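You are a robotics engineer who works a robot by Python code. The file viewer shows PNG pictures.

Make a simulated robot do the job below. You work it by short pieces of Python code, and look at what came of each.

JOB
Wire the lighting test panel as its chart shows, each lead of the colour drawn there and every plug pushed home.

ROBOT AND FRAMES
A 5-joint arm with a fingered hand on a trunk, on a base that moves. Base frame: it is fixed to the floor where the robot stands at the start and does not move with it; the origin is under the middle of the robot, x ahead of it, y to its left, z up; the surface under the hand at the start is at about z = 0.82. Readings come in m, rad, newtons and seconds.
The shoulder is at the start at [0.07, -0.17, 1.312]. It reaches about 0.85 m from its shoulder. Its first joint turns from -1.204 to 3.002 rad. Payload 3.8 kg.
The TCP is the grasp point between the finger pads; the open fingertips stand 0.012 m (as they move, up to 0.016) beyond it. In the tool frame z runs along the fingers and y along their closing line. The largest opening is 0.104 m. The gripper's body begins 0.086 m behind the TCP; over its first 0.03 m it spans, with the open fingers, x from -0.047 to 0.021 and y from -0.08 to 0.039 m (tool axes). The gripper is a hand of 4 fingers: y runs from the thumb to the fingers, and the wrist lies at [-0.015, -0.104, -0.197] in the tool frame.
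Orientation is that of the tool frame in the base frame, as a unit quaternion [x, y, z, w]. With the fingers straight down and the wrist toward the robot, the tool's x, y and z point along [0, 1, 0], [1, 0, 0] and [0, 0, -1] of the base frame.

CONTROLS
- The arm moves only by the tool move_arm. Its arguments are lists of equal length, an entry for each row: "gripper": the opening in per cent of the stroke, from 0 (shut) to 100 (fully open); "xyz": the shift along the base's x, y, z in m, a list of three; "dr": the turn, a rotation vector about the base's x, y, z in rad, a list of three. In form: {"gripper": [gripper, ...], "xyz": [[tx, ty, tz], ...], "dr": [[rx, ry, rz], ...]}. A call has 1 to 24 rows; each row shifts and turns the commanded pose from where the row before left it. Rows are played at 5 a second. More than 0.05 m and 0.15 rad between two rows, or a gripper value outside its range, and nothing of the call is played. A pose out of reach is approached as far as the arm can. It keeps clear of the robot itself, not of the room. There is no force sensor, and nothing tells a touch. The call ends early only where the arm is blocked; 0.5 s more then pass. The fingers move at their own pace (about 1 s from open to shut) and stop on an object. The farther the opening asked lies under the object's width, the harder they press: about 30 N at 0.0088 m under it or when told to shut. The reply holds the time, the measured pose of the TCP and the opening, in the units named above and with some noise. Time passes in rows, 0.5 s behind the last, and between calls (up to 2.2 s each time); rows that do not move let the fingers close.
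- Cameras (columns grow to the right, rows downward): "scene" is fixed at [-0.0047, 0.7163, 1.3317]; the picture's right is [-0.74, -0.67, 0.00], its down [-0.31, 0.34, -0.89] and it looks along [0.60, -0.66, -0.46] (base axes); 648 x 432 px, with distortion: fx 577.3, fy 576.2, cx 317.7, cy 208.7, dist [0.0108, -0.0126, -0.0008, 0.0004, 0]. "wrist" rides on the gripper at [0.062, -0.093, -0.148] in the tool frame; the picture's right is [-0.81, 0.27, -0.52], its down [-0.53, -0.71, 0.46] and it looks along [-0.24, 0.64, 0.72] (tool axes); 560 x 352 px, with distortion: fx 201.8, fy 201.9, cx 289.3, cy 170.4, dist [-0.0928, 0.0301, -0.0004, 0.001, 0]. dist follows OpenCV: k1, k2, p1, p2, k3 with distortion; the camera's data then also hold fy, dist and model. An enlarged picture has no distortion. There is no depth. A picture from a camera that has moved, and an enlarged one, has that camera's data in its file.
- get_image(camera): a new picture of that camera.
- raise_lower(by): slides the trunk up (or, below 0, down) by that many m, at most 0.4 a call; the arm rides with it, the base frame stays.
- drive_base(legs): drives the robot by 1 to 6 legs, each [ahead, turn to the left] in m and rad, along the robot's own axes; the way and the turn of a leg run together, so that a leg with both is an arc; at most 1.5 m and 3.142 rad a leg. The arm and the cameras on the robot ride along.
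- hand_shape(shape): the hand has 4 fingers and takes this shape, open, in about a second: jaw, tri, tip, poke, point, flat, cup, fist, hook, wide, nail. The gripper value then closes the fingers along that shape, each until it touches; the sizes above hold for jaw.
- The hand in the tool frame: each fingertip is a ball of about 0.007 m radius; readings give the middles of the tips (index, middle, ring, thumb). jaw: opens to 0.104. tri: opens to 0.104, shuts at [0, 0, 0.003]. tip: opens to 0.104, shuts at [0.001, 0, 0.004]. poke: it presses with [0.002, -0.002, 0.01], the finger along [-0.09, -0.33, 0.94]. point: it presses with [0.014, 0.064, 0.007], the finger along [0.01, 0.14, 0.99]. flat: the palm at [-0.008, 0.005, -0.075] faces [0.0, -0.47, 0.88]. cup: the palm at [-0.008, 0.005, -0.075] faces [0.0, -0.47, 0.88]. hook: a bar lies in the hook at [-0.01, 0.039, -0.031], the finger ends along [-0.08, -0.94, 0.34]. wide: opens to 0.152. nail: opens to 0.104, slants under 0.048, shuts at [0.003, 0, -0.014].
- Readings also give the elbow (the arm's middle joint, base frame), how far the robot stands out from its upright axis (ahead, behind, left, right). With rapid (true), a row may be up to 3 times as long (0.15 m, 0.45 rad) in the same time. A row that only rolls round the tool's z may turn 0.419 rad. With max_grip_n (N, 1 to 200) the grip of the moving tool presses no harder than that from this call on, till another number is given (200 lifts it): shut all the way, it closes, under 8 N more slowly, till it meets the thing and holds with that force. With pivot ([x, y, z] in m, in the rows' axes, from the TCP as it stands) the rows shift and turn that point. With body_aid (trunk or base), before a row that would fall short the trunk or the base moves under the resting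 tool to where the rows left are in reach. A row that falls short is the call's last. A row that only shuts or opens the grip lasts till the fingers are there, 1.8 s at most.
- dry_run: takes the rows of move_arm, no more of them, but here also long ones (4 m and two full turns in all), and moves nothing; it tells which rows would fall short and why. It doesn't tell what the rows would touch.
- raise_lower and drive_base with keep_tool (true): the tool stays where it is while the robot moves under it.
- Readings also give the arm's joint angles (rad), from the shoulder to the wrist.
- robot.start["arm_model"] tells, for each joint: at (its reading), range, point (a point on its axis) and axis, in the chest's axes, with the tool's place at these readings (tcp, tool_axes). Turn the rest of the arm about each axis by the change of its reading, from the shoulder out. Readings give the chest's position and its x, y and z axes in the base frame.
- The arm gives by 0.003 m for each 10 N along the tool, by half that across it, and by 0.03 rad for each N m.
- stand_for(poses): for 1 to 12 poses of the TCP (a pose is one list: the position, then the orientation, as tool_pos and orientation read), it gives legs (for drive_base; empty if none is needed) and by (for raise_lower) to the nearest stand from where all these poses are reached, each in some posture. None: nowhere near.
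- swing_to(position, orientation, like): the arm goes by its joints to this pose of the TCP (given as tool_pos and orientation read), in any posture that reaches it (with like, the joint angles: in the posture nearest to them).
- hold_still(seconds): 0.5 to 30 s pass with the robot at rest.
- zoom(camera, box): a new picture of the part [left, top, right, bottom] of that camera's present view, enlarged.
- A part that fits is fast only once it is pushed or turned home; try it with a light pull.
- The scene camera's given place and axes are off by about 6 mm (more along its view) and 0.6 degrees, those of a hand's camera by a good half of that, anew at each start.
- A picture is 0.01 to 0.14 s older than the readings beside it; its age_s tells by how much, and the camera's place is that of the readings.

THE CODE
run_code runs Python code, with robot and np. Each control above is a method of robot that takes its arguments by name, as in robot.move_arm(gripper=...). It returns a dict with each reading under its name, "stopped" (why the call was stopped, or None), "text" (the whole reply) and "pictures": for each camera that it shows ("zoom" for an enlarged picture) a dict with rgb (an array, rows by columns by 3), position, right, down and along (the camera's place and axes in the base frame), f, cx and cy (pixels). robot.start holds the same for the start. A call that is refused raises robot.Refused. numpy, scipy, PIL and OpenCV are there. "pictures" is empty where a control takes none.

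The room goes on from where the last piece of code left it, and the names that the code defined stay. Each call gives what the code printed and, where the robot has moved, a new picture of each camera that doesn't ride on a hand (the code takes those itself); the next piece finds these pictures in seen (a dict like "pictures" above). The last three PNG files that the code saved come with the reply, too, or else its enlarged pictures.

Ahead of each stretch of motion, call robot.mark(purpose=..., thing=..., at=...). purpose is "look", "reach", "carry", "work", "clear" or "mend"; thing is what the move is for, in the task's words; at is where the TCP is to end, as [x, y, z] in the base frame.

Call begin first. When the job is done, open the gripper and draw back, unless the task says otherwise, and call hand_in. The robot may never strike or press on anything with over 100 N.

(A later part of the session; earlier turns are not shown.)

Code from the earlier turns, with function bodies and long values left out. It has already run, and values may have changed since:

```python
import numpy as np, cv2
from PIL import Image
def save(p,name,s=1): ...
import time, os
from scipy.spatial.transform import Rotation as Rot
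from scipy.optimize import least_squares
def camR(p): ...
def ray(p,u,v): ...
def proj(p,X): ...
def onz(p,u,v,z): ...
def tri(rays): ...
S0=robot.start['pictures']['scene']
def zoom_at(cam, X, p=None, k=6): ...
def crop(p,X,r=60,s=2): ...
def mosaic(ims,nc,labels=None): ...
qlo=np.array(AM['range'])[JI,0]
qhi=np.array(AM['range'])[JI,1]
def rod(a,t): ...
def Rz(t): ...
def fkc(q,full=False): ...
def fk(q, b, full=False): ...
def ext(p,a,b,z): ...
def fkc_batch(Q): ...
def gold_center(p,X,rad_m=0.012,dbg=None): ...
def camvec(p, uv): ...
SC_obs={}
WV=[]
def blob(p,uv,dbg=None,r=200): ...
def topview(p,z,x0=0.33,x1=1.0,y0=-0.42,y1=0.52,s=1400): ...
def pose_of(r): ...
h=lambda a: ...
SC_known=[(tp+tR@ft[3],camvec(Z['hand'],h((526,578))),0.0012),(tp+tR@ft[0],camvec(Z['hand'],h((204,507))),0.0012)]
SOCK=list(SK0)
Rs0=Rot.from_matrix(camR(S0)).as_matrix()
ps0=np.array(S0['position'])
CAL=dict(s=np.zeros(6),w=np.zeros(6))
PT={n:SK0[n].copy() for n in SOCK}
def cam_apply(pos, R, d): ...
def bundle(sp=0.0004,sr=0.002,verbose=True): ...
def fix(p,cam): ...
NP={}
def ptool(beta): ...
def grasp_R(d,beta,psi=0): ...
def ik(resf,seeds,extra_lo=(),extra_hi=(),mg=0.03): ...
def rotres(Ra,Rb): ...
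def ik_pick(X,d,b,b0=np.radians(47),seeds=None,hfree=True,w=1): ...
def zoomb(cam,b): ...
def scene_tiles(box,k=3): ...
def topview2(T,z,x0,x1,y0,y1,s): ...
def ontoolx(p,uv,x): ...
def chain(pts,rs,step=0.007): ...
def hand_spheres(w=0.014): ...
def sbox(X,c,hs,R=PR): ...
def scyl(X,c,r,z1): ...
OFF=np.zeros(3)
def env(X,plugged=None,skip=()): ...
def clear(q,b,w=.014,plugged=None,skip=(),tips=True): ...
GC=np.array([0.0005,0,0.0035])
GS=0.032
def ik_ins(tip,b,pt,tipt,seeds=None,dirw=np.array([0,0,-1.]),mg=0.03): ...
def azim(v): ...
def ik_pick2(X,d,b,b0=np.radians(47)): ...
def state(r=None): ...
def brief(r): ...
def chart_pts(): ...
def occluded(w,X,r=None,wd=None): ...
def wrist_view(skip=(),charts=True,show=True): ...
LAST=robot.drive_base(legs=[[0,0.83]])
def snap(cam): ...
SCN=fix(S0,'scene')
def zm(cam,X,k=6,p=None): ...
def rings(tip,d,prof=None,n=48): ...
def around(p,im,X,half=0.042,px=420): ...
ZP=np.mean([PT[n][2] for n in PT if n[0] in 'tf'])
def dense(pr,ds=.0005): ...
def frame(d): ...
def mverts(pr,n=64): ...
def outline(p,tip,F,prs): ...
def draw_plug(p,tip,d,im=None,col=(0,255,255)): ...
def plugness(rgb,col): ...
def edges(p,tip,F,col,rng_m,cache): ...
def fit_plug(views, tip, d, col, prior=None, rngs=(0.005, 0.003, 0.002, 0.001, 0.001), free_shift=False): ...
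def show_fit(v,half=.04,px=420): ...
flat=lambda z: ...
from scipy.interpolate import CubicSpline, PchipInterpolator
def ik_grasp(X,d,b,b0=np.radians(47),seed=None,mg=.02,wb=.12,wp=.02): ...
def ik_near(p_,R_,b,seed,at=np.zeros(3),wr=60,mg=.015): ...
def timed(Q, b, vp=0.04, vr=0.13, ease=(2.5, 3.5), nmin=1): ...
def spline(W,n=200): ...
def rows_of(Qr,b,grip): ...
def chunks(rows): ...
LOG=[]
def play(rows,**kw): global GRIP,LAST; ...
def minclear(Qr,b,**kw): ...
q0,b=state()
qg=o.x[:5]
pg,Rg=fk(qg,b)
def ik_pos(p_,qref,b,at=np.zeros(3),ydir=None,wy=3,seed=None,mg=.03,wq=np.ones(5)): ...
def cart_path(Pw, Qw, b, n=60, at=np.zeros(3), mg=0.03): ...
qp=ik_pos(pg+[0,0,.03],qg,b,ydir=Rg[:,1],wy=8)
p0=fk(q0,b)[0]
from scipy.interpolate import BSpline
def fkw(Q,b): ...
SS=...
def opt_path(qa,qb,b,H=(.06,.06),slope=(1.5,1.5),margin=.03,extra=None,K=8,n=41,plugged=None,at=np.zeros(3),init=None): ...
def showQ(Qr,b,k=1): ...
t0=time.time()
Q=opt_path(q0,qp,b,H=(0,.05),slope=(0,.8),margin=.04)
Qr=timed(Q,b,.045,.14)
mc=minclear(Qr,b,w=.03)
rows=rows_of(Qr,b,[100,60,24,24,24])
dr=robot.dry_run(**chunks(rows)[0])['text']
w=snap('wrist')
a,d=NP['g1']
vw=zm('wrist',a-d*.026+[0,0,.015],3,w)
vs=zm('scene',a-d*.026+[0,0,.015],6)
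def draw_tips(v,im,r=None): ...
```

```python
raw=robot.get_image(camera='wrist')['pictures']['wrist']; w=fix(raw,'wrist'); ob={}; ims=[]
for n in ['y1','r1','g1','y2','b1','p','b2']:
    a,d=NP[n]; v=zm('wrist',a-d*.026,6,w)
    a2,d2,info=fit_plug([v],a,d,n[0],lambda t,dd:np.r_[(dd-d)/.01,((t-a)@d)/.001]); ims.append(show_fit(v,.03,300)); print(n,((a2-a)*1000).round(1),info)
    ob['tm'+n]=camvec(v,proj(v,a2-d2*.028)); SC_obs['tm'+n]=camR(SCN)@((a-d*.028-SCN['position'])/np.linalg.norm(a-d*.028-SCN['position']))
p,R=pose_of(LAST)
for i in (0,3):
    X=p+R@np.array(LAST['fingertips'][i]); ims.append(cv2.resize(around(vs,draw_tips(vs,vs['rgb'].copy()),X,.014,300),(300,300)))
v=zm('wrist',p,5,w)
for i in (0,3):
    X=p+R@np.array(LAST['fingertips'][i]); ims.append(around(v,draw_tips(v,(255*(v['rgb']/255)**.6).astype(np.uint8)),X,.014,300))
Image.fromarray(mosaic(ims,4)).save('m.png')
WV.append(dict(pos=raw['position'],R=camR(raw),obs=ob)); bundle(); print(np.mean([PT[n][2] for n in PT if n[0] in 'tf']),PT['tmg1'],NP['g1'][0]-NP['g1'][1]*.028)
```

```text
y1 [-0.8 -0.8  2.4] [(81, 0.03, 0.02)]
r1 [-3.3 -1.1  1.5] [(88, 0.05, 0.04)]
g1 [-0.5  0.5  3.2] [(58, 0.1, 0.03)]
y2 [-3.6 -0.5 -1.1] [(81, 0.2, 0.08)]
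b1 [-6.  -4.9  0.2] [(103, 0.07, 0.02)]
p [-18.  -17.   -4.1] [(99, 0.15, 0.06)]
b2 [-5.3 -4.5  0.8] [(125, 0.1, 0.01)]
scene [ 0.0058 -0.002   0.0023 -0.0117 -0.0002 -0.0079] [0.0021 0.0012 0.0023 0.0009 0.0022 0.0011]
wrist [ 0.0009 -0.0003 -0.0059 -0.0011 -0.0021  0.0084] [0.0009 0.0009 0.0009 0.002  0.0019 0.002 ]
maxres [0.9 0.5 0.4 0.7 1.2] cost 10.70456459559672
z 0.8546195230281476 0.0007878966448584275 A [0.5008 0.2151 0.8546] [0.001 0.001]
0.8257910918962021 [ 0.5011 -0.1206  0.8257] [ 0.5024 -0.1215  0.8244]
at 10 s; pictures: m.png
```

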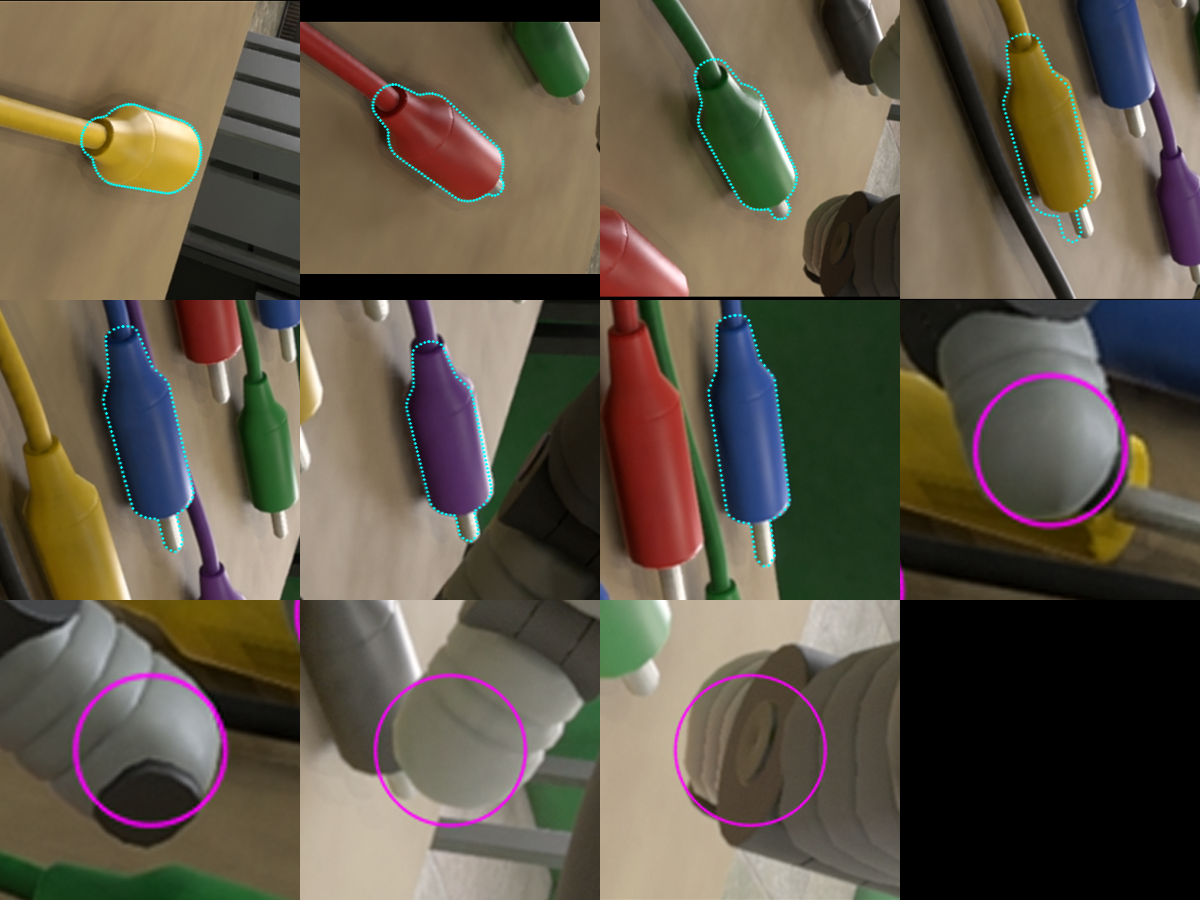

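```python
del WV[-1]['obs']['tmy2']; del SC_obs['tmy2']; PT.pop('tmy2',None)
Xi=p+R@np.array(LAST['fingertips'][0])
def off_px(v,X,dxy,half=.014,px=300): return proj(v,X)+np.array(dxy)*(half*v['f']/((X-v['position'])@v['along']))/(px/2)
SC_known.append((Xi,camvec(vs,off_px(vs,Xi,(-1,-2))),0.0005))
W_known=[(np.array(raw['position']),camR(raw),Xi,camvec(v,off_px(v,Xi,(11,-9))),0.0005)]
def bundle(sp=0.0004,sr=0.002,verbose=True):
    names=[n for n in SC_obs if n not in SOCK and any(n in v['obs'] for v in WV)]
    for n in names:
        if n not in PT:
            v=[v for v in WV if n in v['obs']][0]; PT[n]=tri([(ps0,Rs0.T@SC_obs[n]),(v['pos'],v['R'].T@v['obs'][n])])[0]
    nv=len(WV)
    x0=np.concatenate([CAL['s'],CAL['w'],np.zeros(6*nv),[PT['A'][2]]]+[PT[n][:2] for n in SOCK]+[PT[n] for n in names])
    def unpack(x):
        k=12+6*nv; P_={n:np.array([x[k+1+2*i],x[k+2+2*i],x[k]]) for i,n in enumerate(SOCK)}; k+=1+2*len(SOCK)
        P_.update({n:x[k+3*i:k+3*i+3] for i,n in enumerate(names)}); return P_
    def er(pos,R,X,o): c=(np.atleast_2d(X)-pos)@R.T; return np.cross(c/np.linalg.norm(c,axis=1)[:,None],o)
    def res(x,rep=False):
        P_=unpack(x); r=[x[:3]/[.005,.005,.009],x[3:6]/.008,x[6:9]/.003,x[9:12]/.005]
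        pos,R=cam_apply(ps0,Rs0,x[:6]); ns=list(P_)
        e1=[(er(pos,R,[P_[n] for n in ns],[SC_obs[n] for n in ns])/np.array([.0002 if n[0] not in 'tf' else .0005 for n in ns])[:,None]).ravel()]
        e1.append(np.concatenate([(er(pos,R,X,o)*np.linalg.norm(X-pos)/s).ravel() for X,o,s in SC_known]))
        e1.append(np.concatenate([(er(*cam_apply(a,B,x[6:12]),X,o)*np.linalg.norm(X-a)/s).ravel() for a,B,X,o,s in W_known]))
        r+=e1; out=[np.abs(e).max() for e in e1]
        for j,v in enumerate(WV):
            d=x[12+6*j:18+6*j]; r+=[d[:3]/sp,d[3:]/sr]; pos,R=cam_apply(v['pos'],v['R'],x[6:12]+d); ns=[n for n in v['obs'] if n in P_]
            e=(er(pos,R,[P_[n] for n in ns],[v['obs'][n] for n in ns])/np.array([.0006 if n[0] not in 'tf' else .0015 for n in ns])[:,None]).ravel(); r.append(e); out.append(np.abs(e).max())
        tz=[P_[n][2] for n in names if n[0] in 'tf']
        r.append((np.array(tz)-np.mean(tz))/.0005); r.append([(np.mean(tz)-.8265)/.004])
        return out if rep else np.concatenate(r)
    s=least_squares(res,x0,loss='soft_l1',f_scale=2,x_scale=0.001)
    CAL['s']=s.x[:6];CAL['w']=s.x[6:12]; PT.update(unpack(s.x))
    for j,v in enumerate(WV): v['d']=s.x[12+6*j:18+6*j]
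    global SCN,ZP,OFF
    SCN=fix(S0,'scene'); ZP=float(np.mean([PT[n][2] for n in names if n[0] in 'tf'])); OFF=PT['A']-np.array([.5029,.2135,.853])
    if verbose:
        C=np.linalg.inv(s.jac.T@s.jac); sd=np.sqrt(np.diag(C))
        print('scene',CAL['s'],sd[:6]);print('wrist',CAL['w'],sd[6:12]);print('maxres',np.round(res(s.x,True),1),'cost',round(s.cost,1)); k=12+6*nv; print('A',PT['A'],sd[[k+19,k+20,k]],'ZP',ZP)
bundle()
def refit(n):
    a,d=NP[n]; v=zm('scene',a-d*.026); a=a+[0,0,ZP-a[2]]; a2,d2,info=fit_plug([v],a,d,n[0],flat(ZP)); NP[n]=(a2,d2); print(n,a2,round(azim(d2)%360,1),info); return v
refit('g1'); a,d=NP['g1']; q0,b=state(); o=ik_grasp(a-d*GS+[0,0,.0005],d,b,seed=q0); print(o.x[:5],np.degrees(o.x[5:]))
```

```text
scene [ 0.0059 -0.0019  0.0024 -0.0117 -0.0004 -0.0077] [0.002  0.001  0.0021 0.0009 0.0019 0.0011]
wrist [ 0.0006  0.0001 -0.0057 -0.0008 -0.0015  0.0086] [0.0005 0.0006 0.0008 0.0018 0.0019 0.0019]
maxres [0.5 0.7 0.6 0.5 0.4 0.7 0.2] cost 9.8
A [0.5009 0.215  0.8544] [0.0009 0.0008 0.0005] ZP 0.8256594725697631
g1 [ 0.473  -0.1213  0.8257] 183.0 [(119, 0.08, 0.08)]
[ 0.5133  0.4895  0.3402 -1.7743  1.6224] [47.8397 -0.0182]
at 10 s; pictures: 136_zoom.png
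```

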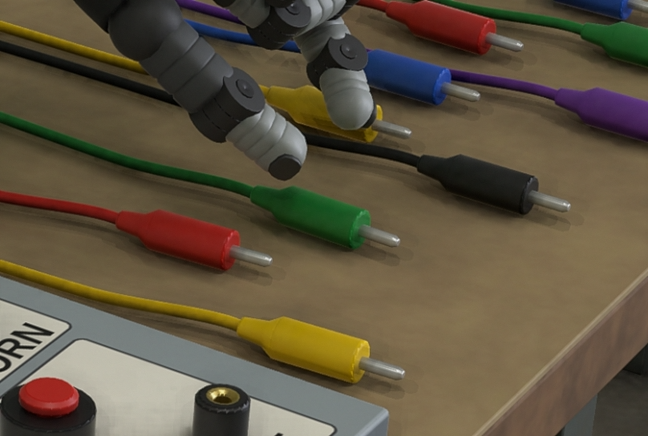

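```python
def rows_meas(Qr,b,grip):
    p,R=pose_of(LAST); Ps=[fk(q,b) for q in Qr]; n=len(Ps)-1; ep=p-Ps[0][0]; eR=rotres(R,Ps[0][1]); rows=rows_of(Qr,b,grip)
    wgt=np.array([np.linalg.norm(x)+.2*np.linalg.norm(y) for x,y in zip(rows['xyz'],rows['dr'])])+1e-9; f=1-np.r_[0,np.cumsum(wgt)]/wgt.sum()
    Ps=[(a+ep*k,Rot.from_rotvec(eR*k).as_matrix()@B) for (a,B),k in zip(Ps,f)]
    rows['xyz']=[(Ps[i+1][0]-Ps[i][0]).tolist() for i in range(n)]; rows['dr']=[rotres(Ps[i+1][1],Ps[i][1]).tolist() for i in range(n)]; return rows
def line(qa,qb,b,n=30,at=GC):
    (pa,Ra),(pb,Rb)=fk(qa,b),fk(qb,b); A,B=pa+Ra@at,pb+Rb@at
    Q=[qa]+[ik_pos(A+(B-A)*t,qa+(qb-qa)*t,b,at,mg=.005) for t in np.linspace(0,1,n)[1:-1]]+[qb]; return np.array(Q)
def addrows(a,b_): return {k:list(a[k])+list(b_[k]) for k in a}
def still(g,n=1): return dict(gripper=[float(g)]*n,xyz=[[0.,0.,0.]]*n,dr=[[0.,0.,0.]]*n)
GC=np.array([0,-.0003,.0037])
o=ik_grasp(a-d*GS+[0,0,.0007],d,b,seed=q0); qg=o.x[:5]; BETA=o.x[5]
Qr=timed(line(q0,qg,b),b,.010,.06,(1.5,2.5)); showQ(Qr,b)
play(rows_meas(Qr,b,22)); print(LAST['fingertips'])
def tipsw(r=None):
    r=r or LAST; p,R=pose_of(r); return np.array([p+R@np.array(r['fingertips'][i]) for i in (0,3)])
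print(tipsw(),tipsw().mean(0)-(a-d*GS))
def two(a,d,k=5,half=.04,px=430):
    X=a-d*.026; V=[zm('wrist',X,k),zm('scene',X,6)]
    Image.fromarray(mosaic([around(v,draw_tips(v,draw_plug(v,a,d)),X,half,px) for v in V],2)).save('m.png'); return V
two(a,d);
```

```text
[[ 0.508 -0.12   0.857  0.539  0.513  0.349 -1.88   1.545]
 [ 0.508 -0.12   0.854  0.536  0.511  0.348 -1.869  1.553]
 [ 0.508 -0.12   0.845  0.528  0.503  0.345 -1.835  1.578]
 [ 0.507 -0.12   0.836  0.52   0.496  0.342 -1.801  1.603]
 [ 0.507 -0.12   0.831  0.515  0.492  0.341 -1.78   1.618]
 [ 0.507 -0.12   0.829  0.513  0.49   0.34  -1.773  1.623]]
t 11.2 stop None p [ 0.5082 -0.119   0.8309] w 0.0246 q [ 0.504  0.492  0.363 -1.787  1.621] b [-0.001  -0.0001  0.815   1.4119] model err [0.5 1.3 0.1] [-2.1 -1.3 -1.2]
[[-0.0002, 0.0185, 0.0035], [-0.0088, -0.0032, -0.0471], [-0.0247, -0.0075, -0.0552], [-0.0008, -0.0191, 0.003]]
[[ 0.5067 -0.1376  0.8285]
 [ 0.5045 -0.1001  0.8291]] [0.0007 0.0007 0.0032]
at 11 s; pictures: scene, m.png
```

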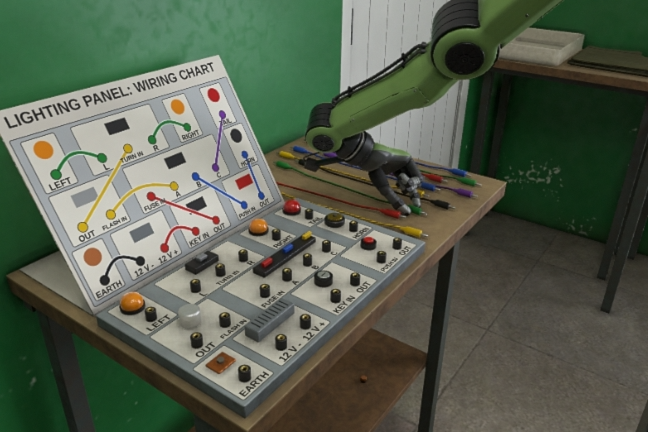

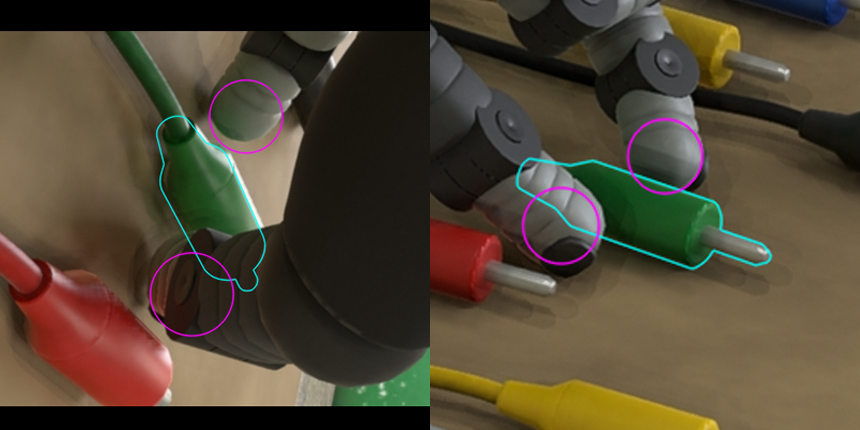

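```python
T_=tipsw(); w=snap('wrist'); print(w['position'])
v1=zm('wrist',T_[1],6,w); v2=zm('scene',T_[1],6)
br=lambda im,g=.6:(255*(im/255)**g).astype(np.uint8)
Image.fromarray(mosaic([around(v1,br(v1['rgb']),T_[1],.024,620),around(v2,br(v2['rgb'],.8),T_[1],.03,620)],2)).save('m.png')
old=NP['r1']; refit('r1'); print(old[0]+OFF*0)
```

```text
[ 0.6522 -0.0165  0.9009]
r1 [ 0.4947 -0.0845  0.8257] 189.9 [(121, 0.1, 0.1)]
[ 0.4962 -0.0859  0.8245]
at 11 s; pictures: m.png
```

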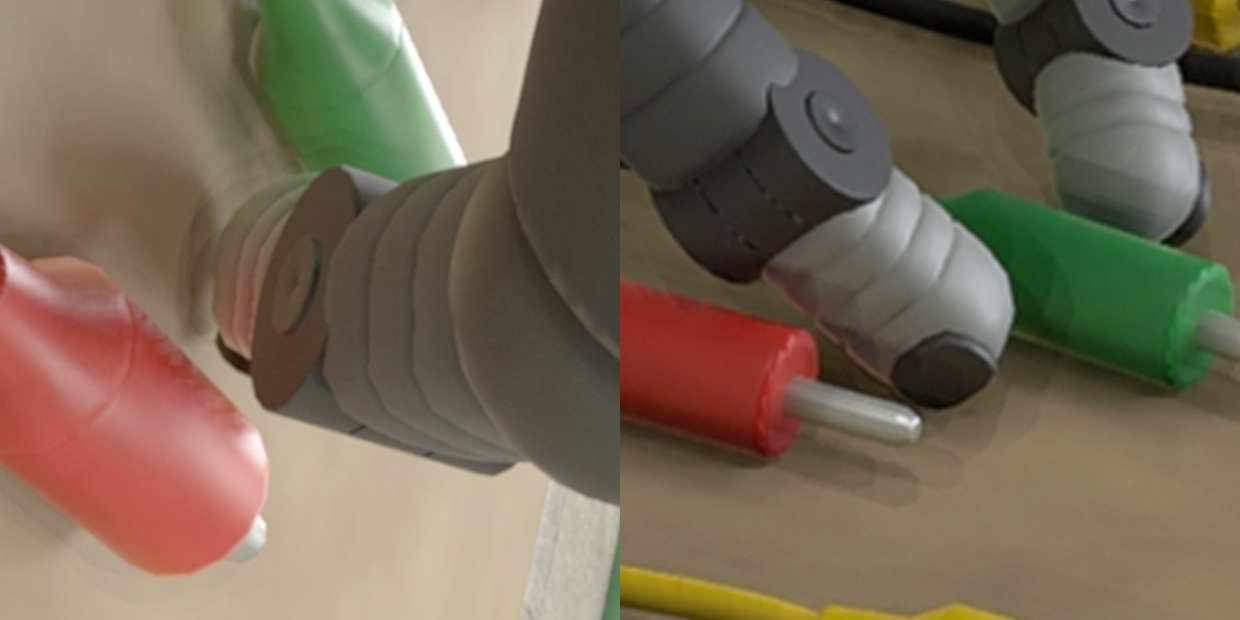

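```python
rows=addrows(dict(gripper=[22.],xyz=[[-.0005,-.0005,-.0008]],dr=[[0,0,0]]),still(0))
play(rows,max_grip_n=20); print(LAST['fingertips']); print(tipsw(),tipsw().mean(0)-(a-d*GS))
two(a,d);
```

```text
t 12.1 stop None p [ 0.5075 -0.1227  0.8307] w 0.0032 q [ 0.497  0.494  0.375 -1.798  1.623] b [-0.001  -0.0002  0.8148  1.4118] model err [ 0.3 -0.3 -1.3] [ 0.3 -1.   0.3]
[[0.0004, 0.0123, 0.0064], [-0.0088, -0.0032, -0.0471], [-0.0247, -0.0075, -0.0552], [0.0005, -0.0118, 0.0031]]
[[ 0.5042 -0.1352  0.8258]
 [ 0.5051 -0.111   0.828 ]] [-0.0003 -0.0035  0.0013]
at 12 s; pictures: scene, m.png
```

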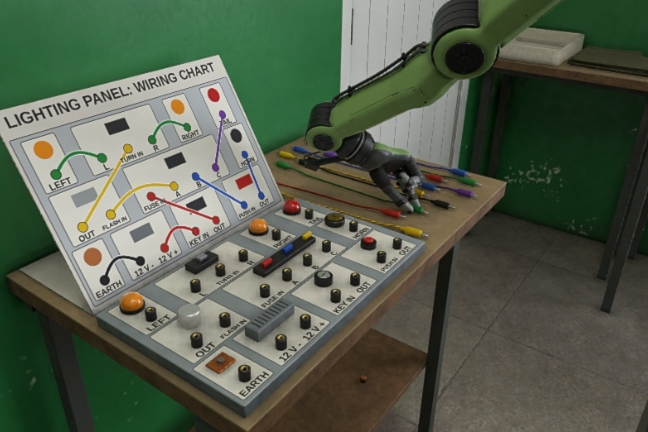

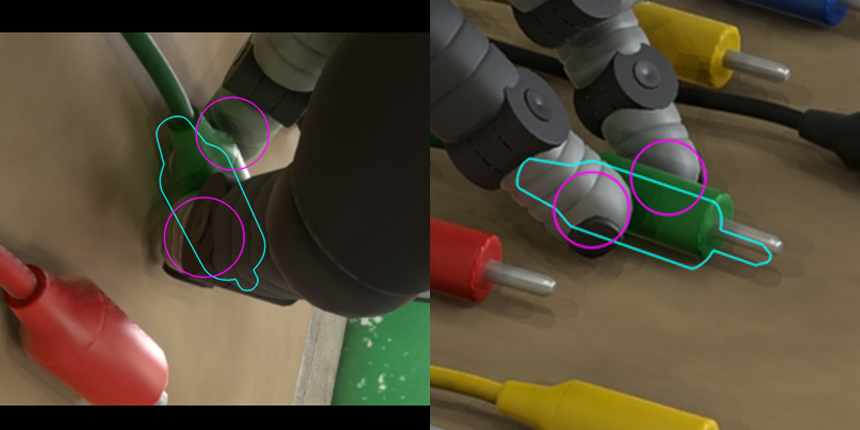

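```python
robot.mark(purpose='carry',thing='first green lead',at=[0.57,0.36,1.13])
q0,b=state(); p0,R_=fk(q0,b)
q1=ik_pos(p0+[0.002,0.002,.035],q0,b)
Qr=timed(line(q0,q1,b),b,.012,.06,(2,1.5)); play(rows_meas(Qr,b,0)); print(LAST['fingertips'])
def occ_spheres(r=None):
    r=r or LAST; p,R=pose_of(r); ft=np.array(r['fingertips']); S,_=hand_spheres(max(0,ft[0,1]-ft[3,1]-.014)); S=S[:-1].copy(); S[S[:,2]>-.02,3]+=.001
    return np.c_[S[:,:3]@R.T+p,S[:,3]]
def hand_views(tipt,dt,k=6):
    p,R=pose_of(LAST); X=p+R@(tipt-dt*.026); V=[zm('scene',X,6),zm('wrist',X,k)]; V[1]['wt']=.5
    for v in V: v['T']=(R,p); v['occ']=occ_spheres()
    return V
def mid_prior(r=None,sy=.001,sd=.15):
    ft=np.array((r or LAST)['fingertips']); m=(ft[0]+ft[3])/2
    return lambda t,dd: np.array([(t-dd*((t-m)@dd)-m)[1]/sy,dd[1]/sd])
DT=ptool(BETA); TT_=GC+DT*GS+np.array([.67,0,.74])*.0015
V0=hand_views(TT_,DT); t2,d2,info=fit_plug(V0,TT_,DT,'g',mid_prior()); print(t2,d2,np.degrees(np.arctan2(-d2[0],d2[2])),info)
Image.fromarray(mosaic([show_fit(v) for v in V0],2)).save('m.png')
```

```text
t 13.8 stop None p [ 0.5113 -0.1181  0.8656] w 0.002 q [ 0.557  0.518  0.34  -1.916  1.606] b [-0.0002 -0.0001  0.815   1.4118] model err [ 1.6  0.2 -0.1] [ 1.6 -2.1  0.7]
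[[0.0007, 0.0118, 0.0051], [-0.0078, -0.0026, -0.0579], [-0.0248, -0.0048, -0.0648], [-0.0004, -0.0112, 0.003]]
[-0.0251 -0.0026  0.0281] [-0.7488 -0.0339  0.6619] 48.523408520316536 [(72, 0.09, 0.07), (25, 0.29, 0.26)]
at 14 s; pictures: scene, m.png
```

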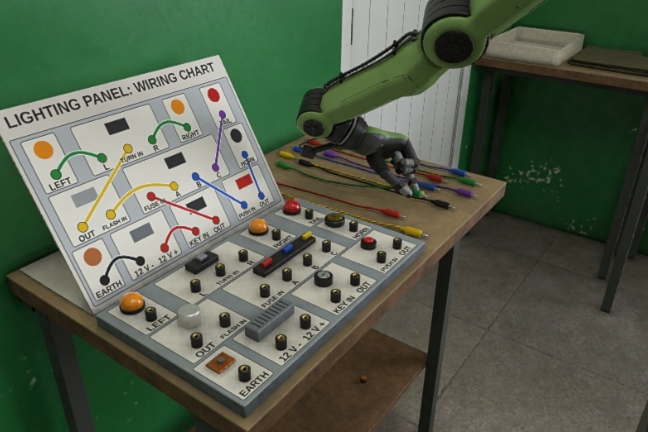

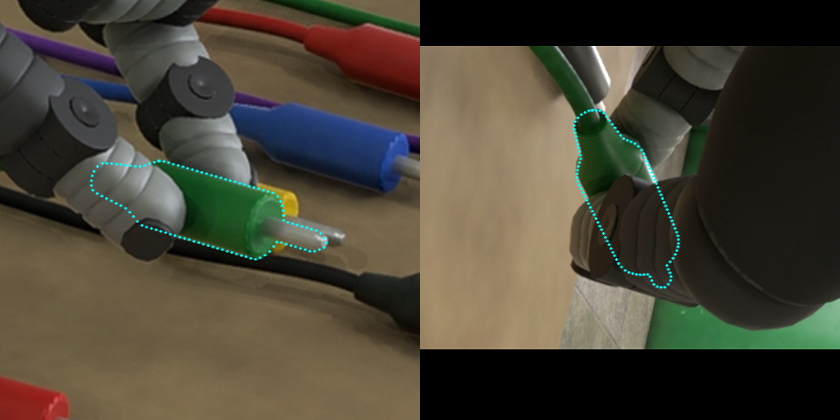

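```python
HT,HD=t2.copy(),d2.copy()
q0,b=state(); p0=fk(q0,b)[0]
for X in ([.6,-.15,1.10],[.66,-.15,1.10],[.55,-.15,1.10],[.57,.355,1.08]):
    o=ik_ins(np.array(X),b,HD,HT,[np.array([.3,.8,1.5,-.5,1.8])]); p,R=fk(o.x,b); print(X,round(o.cost,2),o.x,round(azim(R[:,2])))
q1=ik_ins(np.array([.62,-.15,1.10]),b,HD,HT,[np.array([.3,.8,1.5,-.5,1.8])]).x; p1=fk(q1,b)[0]
def lane(t,Q,p,R):
    f=np.clip((p[:,2]-p0[2])/(p1[2]-p0[2]),0,1); return np.r_[(p[:,1]-(p0[1]+(p1[1]-p0[1])*f**2))*25,(p[:,0]-(p0[0]+(p1[0]-p0[0])*f))*12]
Q=opt_path(q0,q1,b,H=(0,0),slope=(0,0),extra=lane); Qr=timed(Q,b,[.035,.035,.02],.13,(1.5,4)); showQ(Qr,b); print(minclear(Qr,b))
_,Rr,_=fkw(Qr,b); print((Rr@HD).round(2)[::2]); print((Rr@np.cross([0,1.,0],HD)).round(2)[::2])
```

```text
[0.6, -0.15, 1.1] 846.66 [-0.4651  1.1529  2.2395 -1.9771  2.972 ] 3
[0.66, -0.15, 1.1] 304.94 [-0.2579  1.0889  2.0348 -1.9771  2.8877] -5
[0.55, -0.15, 1.1] 1811.94 [-0.5738  1.1794  2.3725 -1.9771  2.972 ] 9
[0.57, 0.355, 1.08] 0.0 [ 0.3211  0.0958  1.8391 -1.1263  1.1599] 86
[[ 0.51  -0.118  0.866  0.557  0.518  0.34  -1.916  1.606]
 [ 0.512 -0.118  0.866  0.527  0.518  0.404 -1.934  1.582]
 [ 0.52  -0.119  0.866  0.436  0.52   0.596 -1.967  1.518]
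 [ 0.526 -0.119  0.865  0.341  0.524  0.788 -1.977  1.475]
 [ 0.529 -0.119  0.865  0.242  0.529  0.98  -1.978  1.468]
 [ 0.528 -0.119  0.868  0.139  0.539  1.172 -1.978  1.504]
 [ 0.527 -0.118  0.877  0.037  0.556  1.36  -1.978  1.581]
 [ 0.528 -0.118  0.891 -0.047  0.582  1.52  -1.978  1.681]
 [ 0.533 -0.119  0.908 -0.111  0.617  1.647 -1.978  1.789]
 [ 0.541 -0.119  0.928 -0.162  0.657  1.753 -1.978  1.903]
 [ 0.549 -0.12   0.948 -0.204  0.701  1.842 -1.978  2.022]
 [ 0.559 -0.12   0.97  -0.241  0.75   1.919 -1.978  2.145]
 [ 0.569 -0.122  0.992 -0.274  0.802  1.985 -1.978  2.271]
 [ 0.579 -0.123  1.015 -0.304  0.859  2.041 -1.978  2.401]
 [ 0.589 -0.125  1.038 -0.331  0.918  2.087 -1.977  2.529]
 [ 0.599 -0.126  1.06  -0.355  0.975  2.122 -1.977  2.65 ]
 [ 0.608 -0.128  1.08  -0.377  1.032  2.148 -1.976  2.763]
 [ 0.616 -0.129  1.097 -0.395  1.08   2.166 -1.976  2.857]
 [ 0.621 -0.13   1.108 -0.408  1.114  2.177 -1.977  2.922]
 [ 0.624 -0.131  1.115 -0.416  1.134  2.182 -1.977  2.96 ]
 [ 0.625 -0.131  1.117 -0.418  1.14   2.184 -1.977  2.972]]
(3, 21, (0.0339, 'table', [0.001, 0.014, 0.004]))
[[-1.    0.05  0.09]
 [-0.99 -0.09  0.07]
 [-0.96 -0.29 -0.05]
 [-0.89 -0.39 -0.25]
 [-0.79 -0.39 -0.47]
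 [-0.67 -0.33 -0.66]
 [-0.51 -0.26 -0.82]
 [-0.32 -0.18 -0.93]
 [-0.14 -0.11 -0.98]
 [-0.01 -0.06 -1.  ]
 [ 0.03 -0.05 -1.  ]]
[[-0.09 -0.04 -0.99]
 [-0.07  0.   -1.  ]
 [ 0.03  0.07 -1.  ]
 [ 0.22  0.11 -0.97]
 [ 0.45  0.15 -0.88]
 [ 0.65  0.16 -0.74]
 [ 0.81  0.16 -0.56]
 [ 0.93  0.14 -0.35]
 [ 0.98  0.11 -0.15]
 [ 1.    0.09 -0.01]
 [ 1.    0.08  0.03]]
at 14 s; pictures: none, as the robot has not moved
```

```python
for qr in ([.2,.8,1.7,-1.6,1.7],[.5,.8,1.4,-1.5,1.7],[.3,.8,1.6,-1.7,2.0]):
    q1=ik_pos(np.array([.63,-.125,1.18]),np.array(qr),b); p,R=fk(q1,b); print(q1,R@HD,R@np.cross([0,1.,0],HD))
q1=ik_pos(np.array([.63,-.125,1.18]),np.array([.5,.8,1.4,-1.5,1.7]),b); p1=fk(q1,b)[0]
Q=opt_path(q0,q1,b,H=(0,0),slope=(0,0),extra=lane); Qr=timed(Q,b,[.035,.035,.02],.13,(1.5,4)); showQ(Qr,b); print(minclear(Qr,b))
_,Rr,_=fkw(Qr,b); print((Rr@HD).round(2)[::2])
```

```text
[-0.3515  1.3463  2.2561 -1.9771  1.3397] [-0.0462 -0.9882 -0.1462] [ 0.4893  0.1051 -0.8651]
[-0.3232  1.3242  2.2491 -1.9771  1.2514] [-0.0385 -0.9936 -0.1058] [ 0.4529  0.077  -0.8876]
[-0.4141  1.3949  2.2694 -1.9771  1.5232] [-0.0523 -0.9725 -0.2271] [ 0.5602  0.1595 -0.8121]
[[ 0.51  -0.118  0.866  0.557  0.518  0.34  -1.916  1.606]
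 [ 0.511 -0.118  0.866  0.53   0.518  0.397 -1.934  1.57 ]
 [ 0.514 -0.119  0.866  0.452  0.517  0.556 -1.965  1.471]
 [ 0.516 -0.119  0.865  0.376  0.518  0.708 -1.976  1.384]
 [ 0.519 -0.119  0.866  0.3    0.521  0.86  -1.978  1.308]
 [ 0.521 -0.119  0.869  0.22   0.529  1.022 -1.978  1.246]
 [ 0.523 -0.118  0.877  0.138  0.544  1.193 -1.978  1.197]
 [ 0.526 -0.118  0.892  0.058  0.57   1.367 -1.978  1.163]
 [ 0.533 -0.119  0.913 -0.015  0.61   1.536 -1.978  1.144]
 [ 0.542 -0.119  0.941 -0.078  0.665  1.692 -1.978  1.137]
 [ 0.553 -0.119  0.971 -0.127  0.73   1.825 -1.978  1.141]
 [ 0.563 -0.119  1.    -0.164  0.795  1.926 -1.978  1.15 ]
 [ 0.573 -0.12   1.027 -0.192  0.862  2.006 -1.978  1.162]
 [ 0.582 -0.121  1.052 -0.215  0.929  2.069 -1.977  1.175]
 [ 0.591 -0.122  1.076 -0.236  0.997  2.12  -1.977  1.189]
 [ 0.6   -0.122  1.099 -0.254  1.064  2.16  -1.975  1.202]
 [ 0.608 -0.123  1.121 -0.272  1.13   2.191 -1.975  1.215]
 [ 0.616 -0.124  1.142 -0.289  1.196  2.216 -1.974  1.228]
 [ 0.623 -0.124  1.159 -0.304  1.253  2.233 -1.975  1.239]
 [ 0.627 -0.125  1.171 -0.315  1.293  2.243 -1.976  1.246]
 [ 0.629 -0.125  1.178 -0.321  1.316  2.248 -1.977  1.25 ]
 [ 0.63  -0.125  1.18  -0.323  1.324  2.249 -1.977  1.251]]
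(4, 22, (0.0336, 'table', [0.001, 0.014, 0.004]))
[[-1.    0.05  0.09]
 [-0.99 -0.11  0.11]
 [-0.94 -0.34  0.09]
 [-0.84 -0.55  0.01]
 [-0.69 -0.72 -0.1 ]
 [-0.52 -0.83 -0.21]
 [-0.37 -0.89 -0.25]
 [-0.25 -0.94 -0.24]
 [-0.15 -0.97 -0.21]
 [-0.07 -0.99 -0.15]
 [-0.04 -0.99 -0.11]]
at 14 s; pictures: none, as the robot has not moved
```

```python
def hang_pt(p,R):
    dw=R@HD; side=R@np.cross([0,1.,0],HD); hz=-dw+side; hz[...,2]=0; hz=hz/np.maximum(np.linalg.norm(hz,axis=-1,keepdims=True),1e-6)
    H=p+hz*.055; H[...,2]=p[...,2]-(.33+.11*dw[...,2]); return H
q1=ik_pos(np.array([.66,-.16,1.21]),np.array([-.2,1.3,2.1,-1.9,1.35]),b,mg=.05); p1,R1=fk(q1,b); print(q1,R1@HD,hang_pt(p1,R1))
def lane(t,Q,p,R):
    f=np.clip((p[:,2]-p0[2])/(p1[2]-p0[2]),0,1); H=hang_pt(p,R); return np.r_[(H[:,1]+.112)*18,(p[:,0]-(p0[0]+(p1[0]-p0[0])*np.sqrt(f+.02)))*8,np.maximum(0,p0[2]+.12*t-p[:,2])*30]
Q=opt_path(q0,q1,b,H=(0,0),slope=(0,0),extra=lane); Qr=timed(Q,b,[.04,.04,.025],.14,(1.5,4)); showQ(Qr,b,2); print(minclear(Qr,b))
pp,Rr,_=fkw(Qr,b); print(hang_pt(pp,Rr)[::2])
rows=rows_meas(Qr,b,0); dr=robot.dry_run(**chunks(rows)[0])['text']; print(dr)
if 'every row' in dr and len(Qr)<=25:
    play(rows); print(LAST['fingertips']); save(snap('wrist'),'w.png',1.3)
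```

```text
[-0.4043  1.4706  2.1463 -1.9571  1.1565] [-0.0402 -0.9875  0.1524] [ 0.6882 -0.1127  0.8632]
[[ 0.518 -0.119  0.868  0.533  0.524  0.406 -1.928  1.574]
 [ 0.556 -0.128  0.887  0.373  0.574  0.799 -1.968  1.407]
 [ 0.582 -0.14   0.919  0.203  0.645  1.17  -1.977  1.291]
 [ 0.602 -0.149  0.969  0.048  0.751  1.508 -1.977  1.22 ]
 [ 0.62  -0.155  1.035 -0.085  0.904  1.788 -1.968  1.186]
 [ 0.636 -0.159  1.101 -0.199  1.085  1.977 -1.949  1.172]
 [ 0.649 -0.161  1.159 -0.302  1.277  2.088 -1.943  1.164]
 [ 0.658 -0.16   1.198 -0.379  1.423  2.136 -1.951  1.159]
 [ 0.66  -0.16   1.21  -0.404  1.471  2.146 -1.957  1.156]]
(0, 18, (0.036, 'table', [0.0, -0.014, 0.003]))
[[ 0.5644 -0.1235  0.5262]
 [ 0.5932 -0.114   0.542 ]
 [ 0.6205 -0.1114  0.5777]
 [ 0.6359 -0.1121  0.6289]
 [ 0.6485 -0.1121  0.6954]
 [ 0.6606 -0.1122  0.7614]
 [ 0.6711 -0.1124  0.8119]
 [ 0.6813 -0.1128  0.8467]
 [ 0.6874 -0.1127  0.8615]]
every row is in reach
fingertips at the last pose, as now bent (base frame): [[0.67, -0.163, 1.212], [0.634, -0.121, 1.247], [0.624, -0.127, 1.261], [0.649, -0.163, 1.204]]
t 18.0 stop None p [ 0.6575 -0.1588  1.2098] w 0.0019 q [-0.407  1.471  2.154 -1.967  1.159] b [-0.0002 -0.0002  0.815   1.4118] model err [-0.1  1.3 -0.3] [-0.2  1.1 -0.6]
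[[0.0012, 0.01, 0.0054], [-0.0078, -0.0026, -0.0579], [-0.0249, -0.0036, -0.0652], [0.0007, -0.0112, 0.0028]]
at 18 s; pictures: scene, w.png
```

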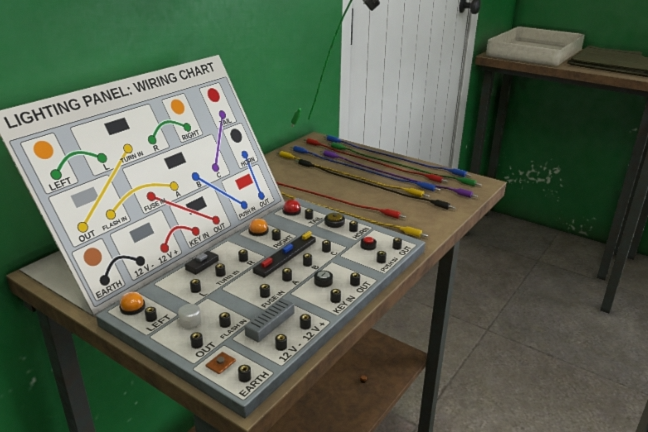

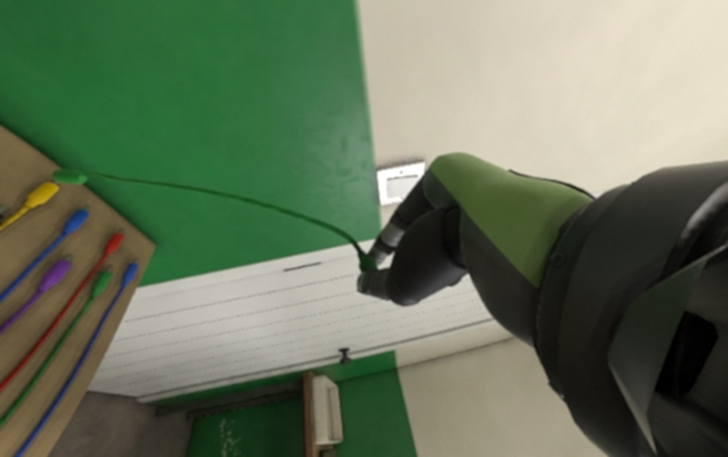

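```python
r=robot.get_image(camera='scene'); print(r['text'], r.get('time_s')); s=fix(r['pictures']['scene'],'scene')
v=zoomb('scene',[240,0,420,170]); w=snap('wrist')
Image.fromarray(mosaic([br(v['rgb'],.7),w['rgb']],2)).save('m.png')
```

```text
taken None
at 21 s; pictures: m.png
```

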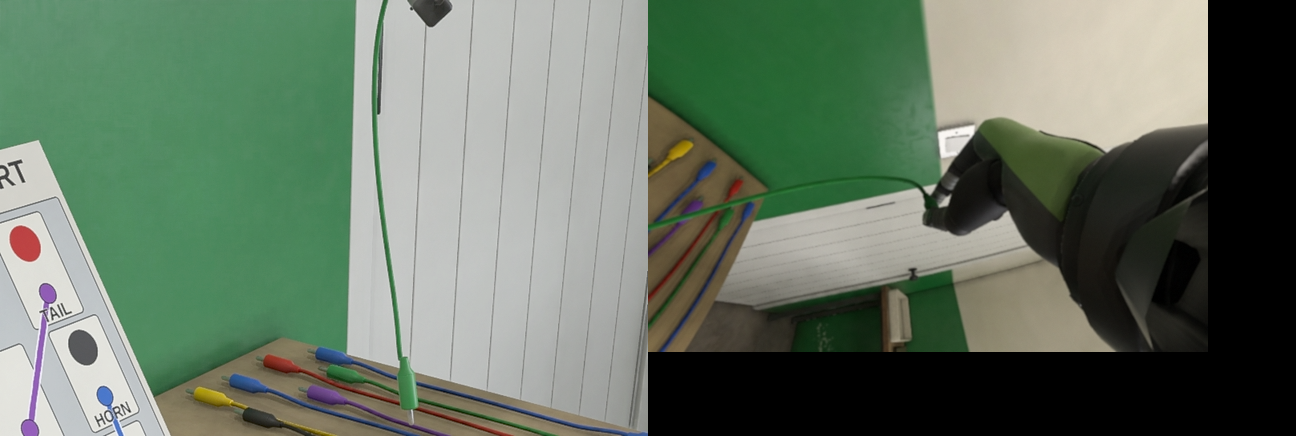

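```python
ims=[];t0=time.time()
for i in range(24):
    r=robot.get_image(camera='scene'); p_=r['pictures']['scene']; ims.append(br(p_['rgb'][0:160,270:390],.7))
print(time.time()-t0, r.keys())
Image.fromarray(mosaic(ims,12)).save('m.png')
```

```text
23.378288507461548 dict_keys(['stopped', 'text', 'taken', 'pictures'])
at 25 s; pictures: m.png
```

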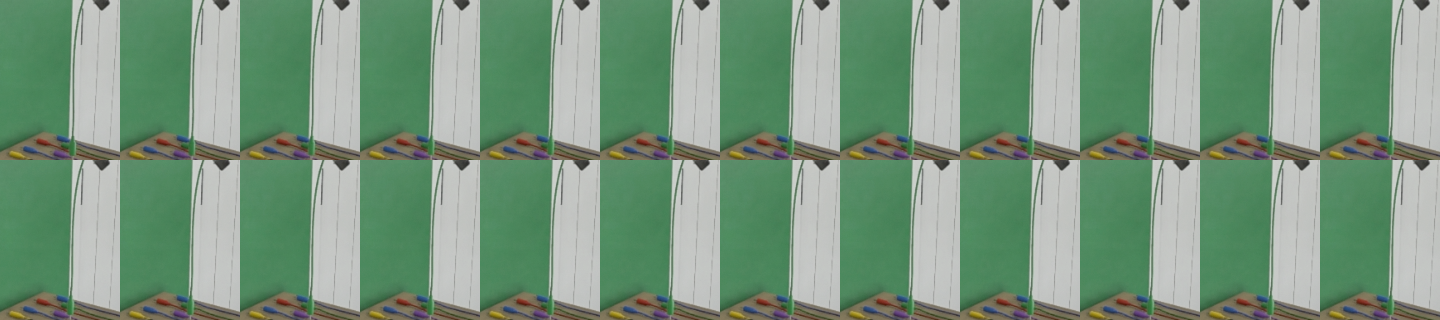

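```python
p,R=pose_of(LAST); w=snap('wrist'); Hh=hang_pt(p,R); print(Hh,proj(w,Hh),proj(SCN,Hh))
vs=zoomb('scene',[290,110,398,182]); vw=zm('wrist',Hh+[0,0,.03],4,w); vh=zm('wrist',p,5,w)
Image.fromarray(mosaic([vs['rgb'],draw_plug(vw,Hh,np.array([0,0,-1.])),draw_plug(vh,p+R@HT,R@HD,br(vh['rgb'],.7))],3)).save('m.png')
```

```text
[ 0.6858 -0.1116  0.8629] [-327.0052  258.0666] [336.4724 165.5897]
at 25 s; pictures: m.png
```

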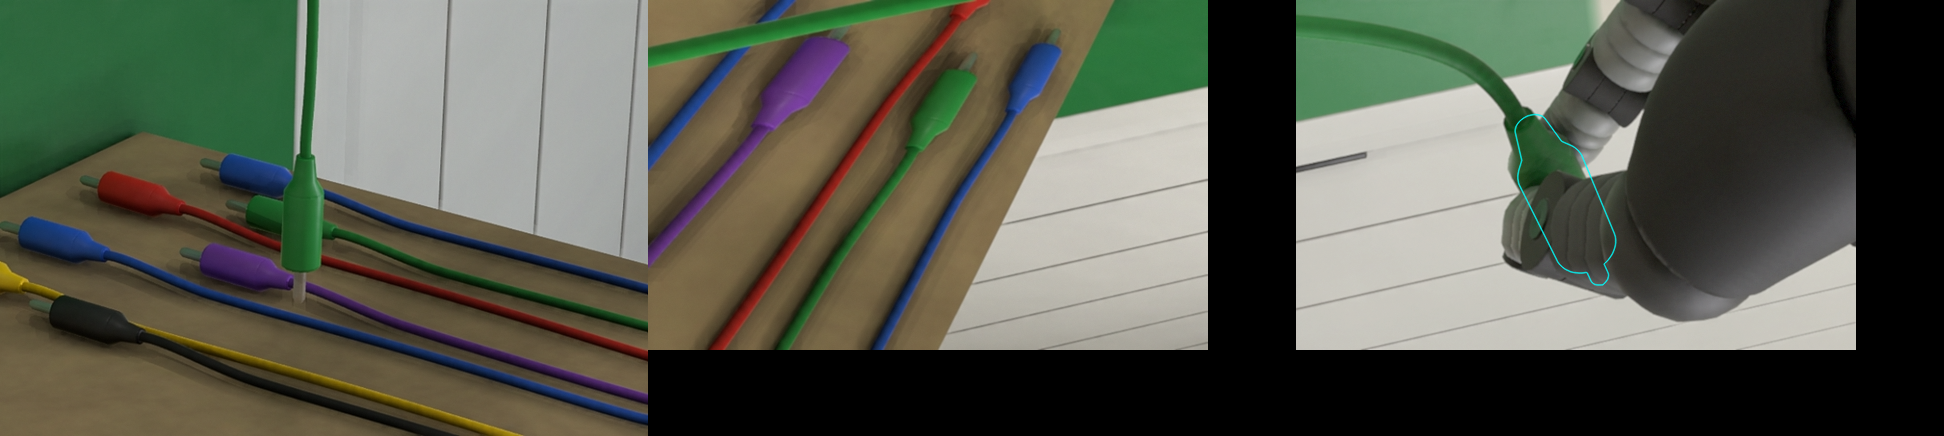

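```python
v=zm('wrist',p,6,w); v['T']=(R,p); v['occ']=occ_spheres()
t2,d2,info=fit_plug([v],HT,HD,'g',lambda t,dd:np.r_[mid_prior()(t,dd),(t-HT)@HD/.002]); print(t2,d2,np.degrees(np.arctan2(-d2[0],d2[2])),info)
ft=np.array(LAST['fingertips']); m=(ft[0]+ft[3])/2; OUT=np.array([.67,0,.74])
for t_,d_ in ((HT,HD),(t2,d2)): c=t_-d_*((t_-m)@d_); print('offset',(c-m)@OUT,'s',(t_-m)@d_)
for r in LOG[-3:]: print(r['time_s'],r['width'],r['fingertips'][0],r['fingertips'][3])
Image.fromarray(mosaic([show_fit(v,.035,600),around(v,draw_tips(v,br(v['rgb'],.6)),p,.035,600)],2)).save('m.png')
```

```text
[-0.0265 -0.0033  0.0266] [-0.8106 -0.0887  0.5788] 54.4728078871761 [(50, 0.12, 0.08)]
offset 0.0007065700178580962 s 0.03544651496635917
offset 0.0023516663487378494 s 0.03553361172555691
12.1 0.0032 [0.0004, 0.0123, 0.0064] [0.0005, -0.0118, 0.0031]
13.8 0.002 [0.0007, 0.0118, 0.0051] [-0.0004, -0.0112, 0.003]
18.0 0.0019 [0.0012, 0.01, 0.0054] [0.0007, -0.0112, 0.0028]
at 25 s; pictures: m.png
```

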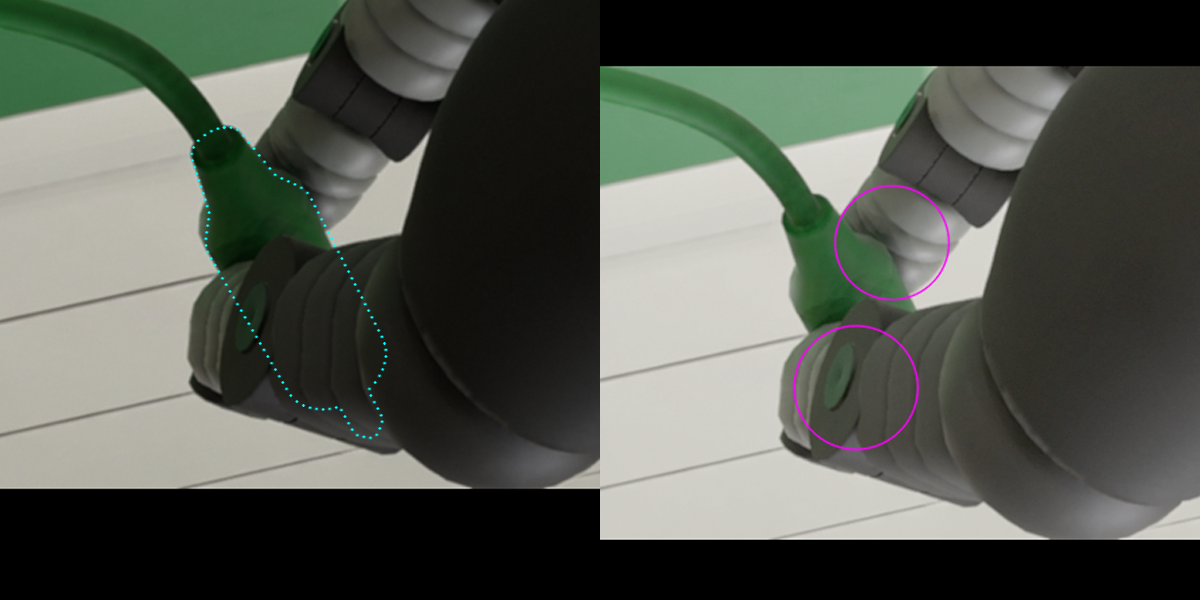

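```python
HT,HD=t2.copy(),d2.copy()
q0,b=state(); p0=fk(q0,b)[0]
o=ik_ins(np.array([.568,.35,1.09]),b,HD,HT,[np.array([.3,.1,1.8,-1.1,1.2])]); q1=o.x; p1,R1=fk(q1,b); print(o.cost,q1,p1,hang_pt(p1,R1))
def carry_extra(zmin=.89):
    def ex(t,Q,p,R):
        H=hang_pt(p,R); D=env(H+[0,0,.02]); lo=np.minimum(zmin,H[0,2]+t*.12)
        return np.r_[np.maximum(0,lo-H[:,2])*120,np.maximum(0,.06-D['chart'])*60,np.diff(H,2,axis=0).ravel()*60]
    return ex
Q=opt_path(q0,q1,b,H=(0,0),slope=(0,0),extra=carry_extra()); Qr=timed(Q,b,.036,.12,(5,5)); showQ(Qr,b,2); print(minclear(Qr,b))
pp,Rr,_=fkw(Qr,b); print(hang_pt(pp,Rr)[::2])
rows=rows_meas(Qr,b,0); dr=robot.dry_run(**chunks(rows)[0])['text']; print(dr)
```

```text
3.538008708121239e-26 [ 0.2518  0.1107  1.8884 -0.9945  1.2113] [0.5677 0.3437 1.1272] [0.5706 0.3987 0.9072]
[[ 0.658 -0.16   1.21  -0.407  1.471  2.154 -1.967  1.159]
 [ 0.658 -0.151  1.208 -0.383  1.452  2.166 -1.95   1.162]
 [ 0.657 -0.124  1.201 -0.313  1.39   2.199 -1.896  1.171]
 [ 0.655 -0.077  1.19  -0.212  1.278  2.239 -1.807  1.184]
 [ 0.65  -0.023  1.18  -0.118  1.141  2.26  -1.705  1.194]
 [ 0.643  0.034  1.169 -0.035  0.983  2.257 -1.595  1.201]
 [ 0.632  0.095  1.158  0.036  0.807  2.229 -1.475  1.205]
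 [ 0.619  0.16   1.148  0.1    0.614  2.173 -1.347  1.208]
 [ 0.603  0.227  1.139  0.157  0.418  2.09  -1.217  1.209]
 [ 0.585  0.291  1.132  0.209  0.244  1.988 -1.095  1.21 ]
 [ 0.572  0.331  1.128  0.241  0.143  1.915 -1.02   1.211]
 [ 0.568  0.344  1.127  0.252  0.111  1.888 -0.995  1.211]]
(13, 23, (0.191, 'chart', [0.001, 0.014, 0.004]))
[[ 0.6927 -0.1177  0.8562]
 [ 0.6906 -0.1072  0.8584]
 [ 0.6844 -0.0757  0.8653]
 [ 0.6743 -0.0251  0.877 ]
 [ 0.6629  0.0303  0.889 ]
 [ 0.6503  0.0884  0.8994]
 [ 0.6362  0.1498  0.9074]
 [ 0.6204  0.2151  0.9123]
 [ 0.6033  0.2824  0.9134]
 [ 0.5862  0.3459  0.911 ]
 [ 0.5746  0.3855  0.9082]
 [ 0.5706  0.3987  0.9072]]
every row is in reach
fingertips at the last pose, as now bent (base frame): [[0.578, 0.346, 1.127], [0.561, 0.29, 1.155], [0.559, 0.275, 1.145], [0.557, 0.346, 1.126]]
at 25 s; pictures: scene
```

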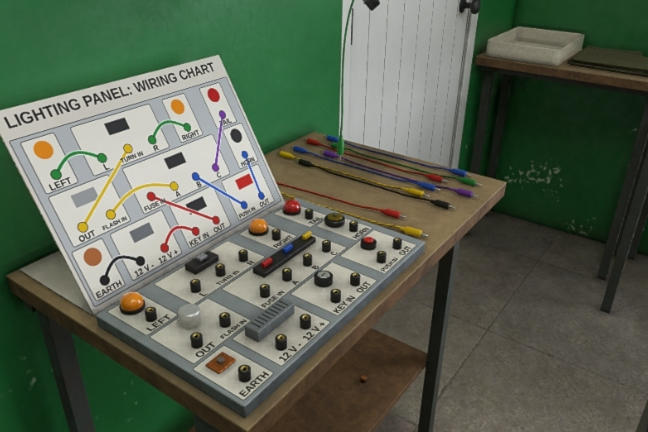

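```python
LAM=.022
def hang_pt(p,R):
    dw=R@HD; side=R@np.cross([0,1.,0],HD); hz=-dw+side*.7; hz[...,2]=0; hz=hz/np.maximum(np.linalg.norm(hz,axis=-1,keepdims=True),1e-6)
    ex=p+R@(HT-HD*.052); th=np.arccos(np.clip(dw[...,2],-1,1))
    H=ex+hz*(2*LAM*np.sin(th/2))[...,None]; H[...,2]=ex[...,2]-.343+2*LAM*(1-np.cos(th/2)); return H
print(hang_pt(*pose_of(LAST)),proj(SCN,hang_pt(*pose_of(LAST))))
o=ik_ins(np.array([.567,.358,1.135]),b,HD,HT,[np.array([.3,.1,1.8,-1.1,1.2])]); q1=o.x; p1,R1=fk(q1,b); print(o.cost,q1,p1,hang_pt(p1,R1))
Q=opt_path(q0,q1,b,H=(0,0),slope=(0,0),extra=carry_extra(.895)); Qr=timed(Q,b,.036,.12,(5,5)); print(minclear(Qr,b))
pp,Rr,_=fkw(Qr,b); Hs=hang_pt(pp,Rr); print(Hs[::2])
rows=rows_meas(Qr,b,0); dr=robot.dry_run(**chunks(rows)[0])['text']; print(dr)
if 'every row' in dr and Hs[len(Hs)//3:,2].min()>.88:
    robot.mark(purpose='carry',thing='first green lead, free plug to socket LEFT',at=[float(x) for x in p1])
    play(rows); print(LAST['fingertips']); save(snap('wrist'),'w.png',1.3)
```

```text
[ 0.6761 -0.1223  0.8679] [343.5864 163.1114]
6.074119245360102e-24 [ 0.3342  0.0965  1.9493 -1.1371  1.1937] [0.5667 0.3517 1.1722] [0.5692 0.4019 0.888 ]
(10, 24, (0.2159, 'chart', [0.001, 0.014, 0.004]))
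[[ 0.6762 -0.1235  0.8682]
 [ 0.676  -0.1127  0.8703]
 [ 0.675  -0.0804  0.877 ]
 [ 0.671  -0.0291  0.8879]
 [ 0.6636  0.0256  0.8974]
 [ 0.6529  0.0819  0.9037]
 [ 0.6397  0.14    0.9081]
 [ 0.6246  0.2005  0.9113]
 [ 0.6077  0.2643  0.9128]
 [ 0.5905  0.3276  0.9094]
 [ 0.5769  0.3764  0.8989]
 [ 0.5701  0.3992  0.8894]]
every row is in reach
fingertips at the last pose, as now bent (base frame): [[0.577, 0.354, 1.172], [0.56, 0.299, 1.2], [0.558, 0.283, 1.19], [0.556, 0.354, 1.171]]
t 29.9 stop None p [0.5673 0.3485 1.1729] w 0.0019 q [ 0.326  0.101  1.962 -1.133  1.197] b [-0.0003 -0.0001  0.815   1.4118] model err [ 1.5 -0.7 -1. ] [-0.4  2.3 -1.1]
[[0.0012, 0.01, 0.0054], [-0.0078, -0.0026, -0.0579], [-0.0249, -0.0036, -0.0652], [0.0007, -0.0112, 0.0028]]
at 30 s; pictures: scene, w.png
```

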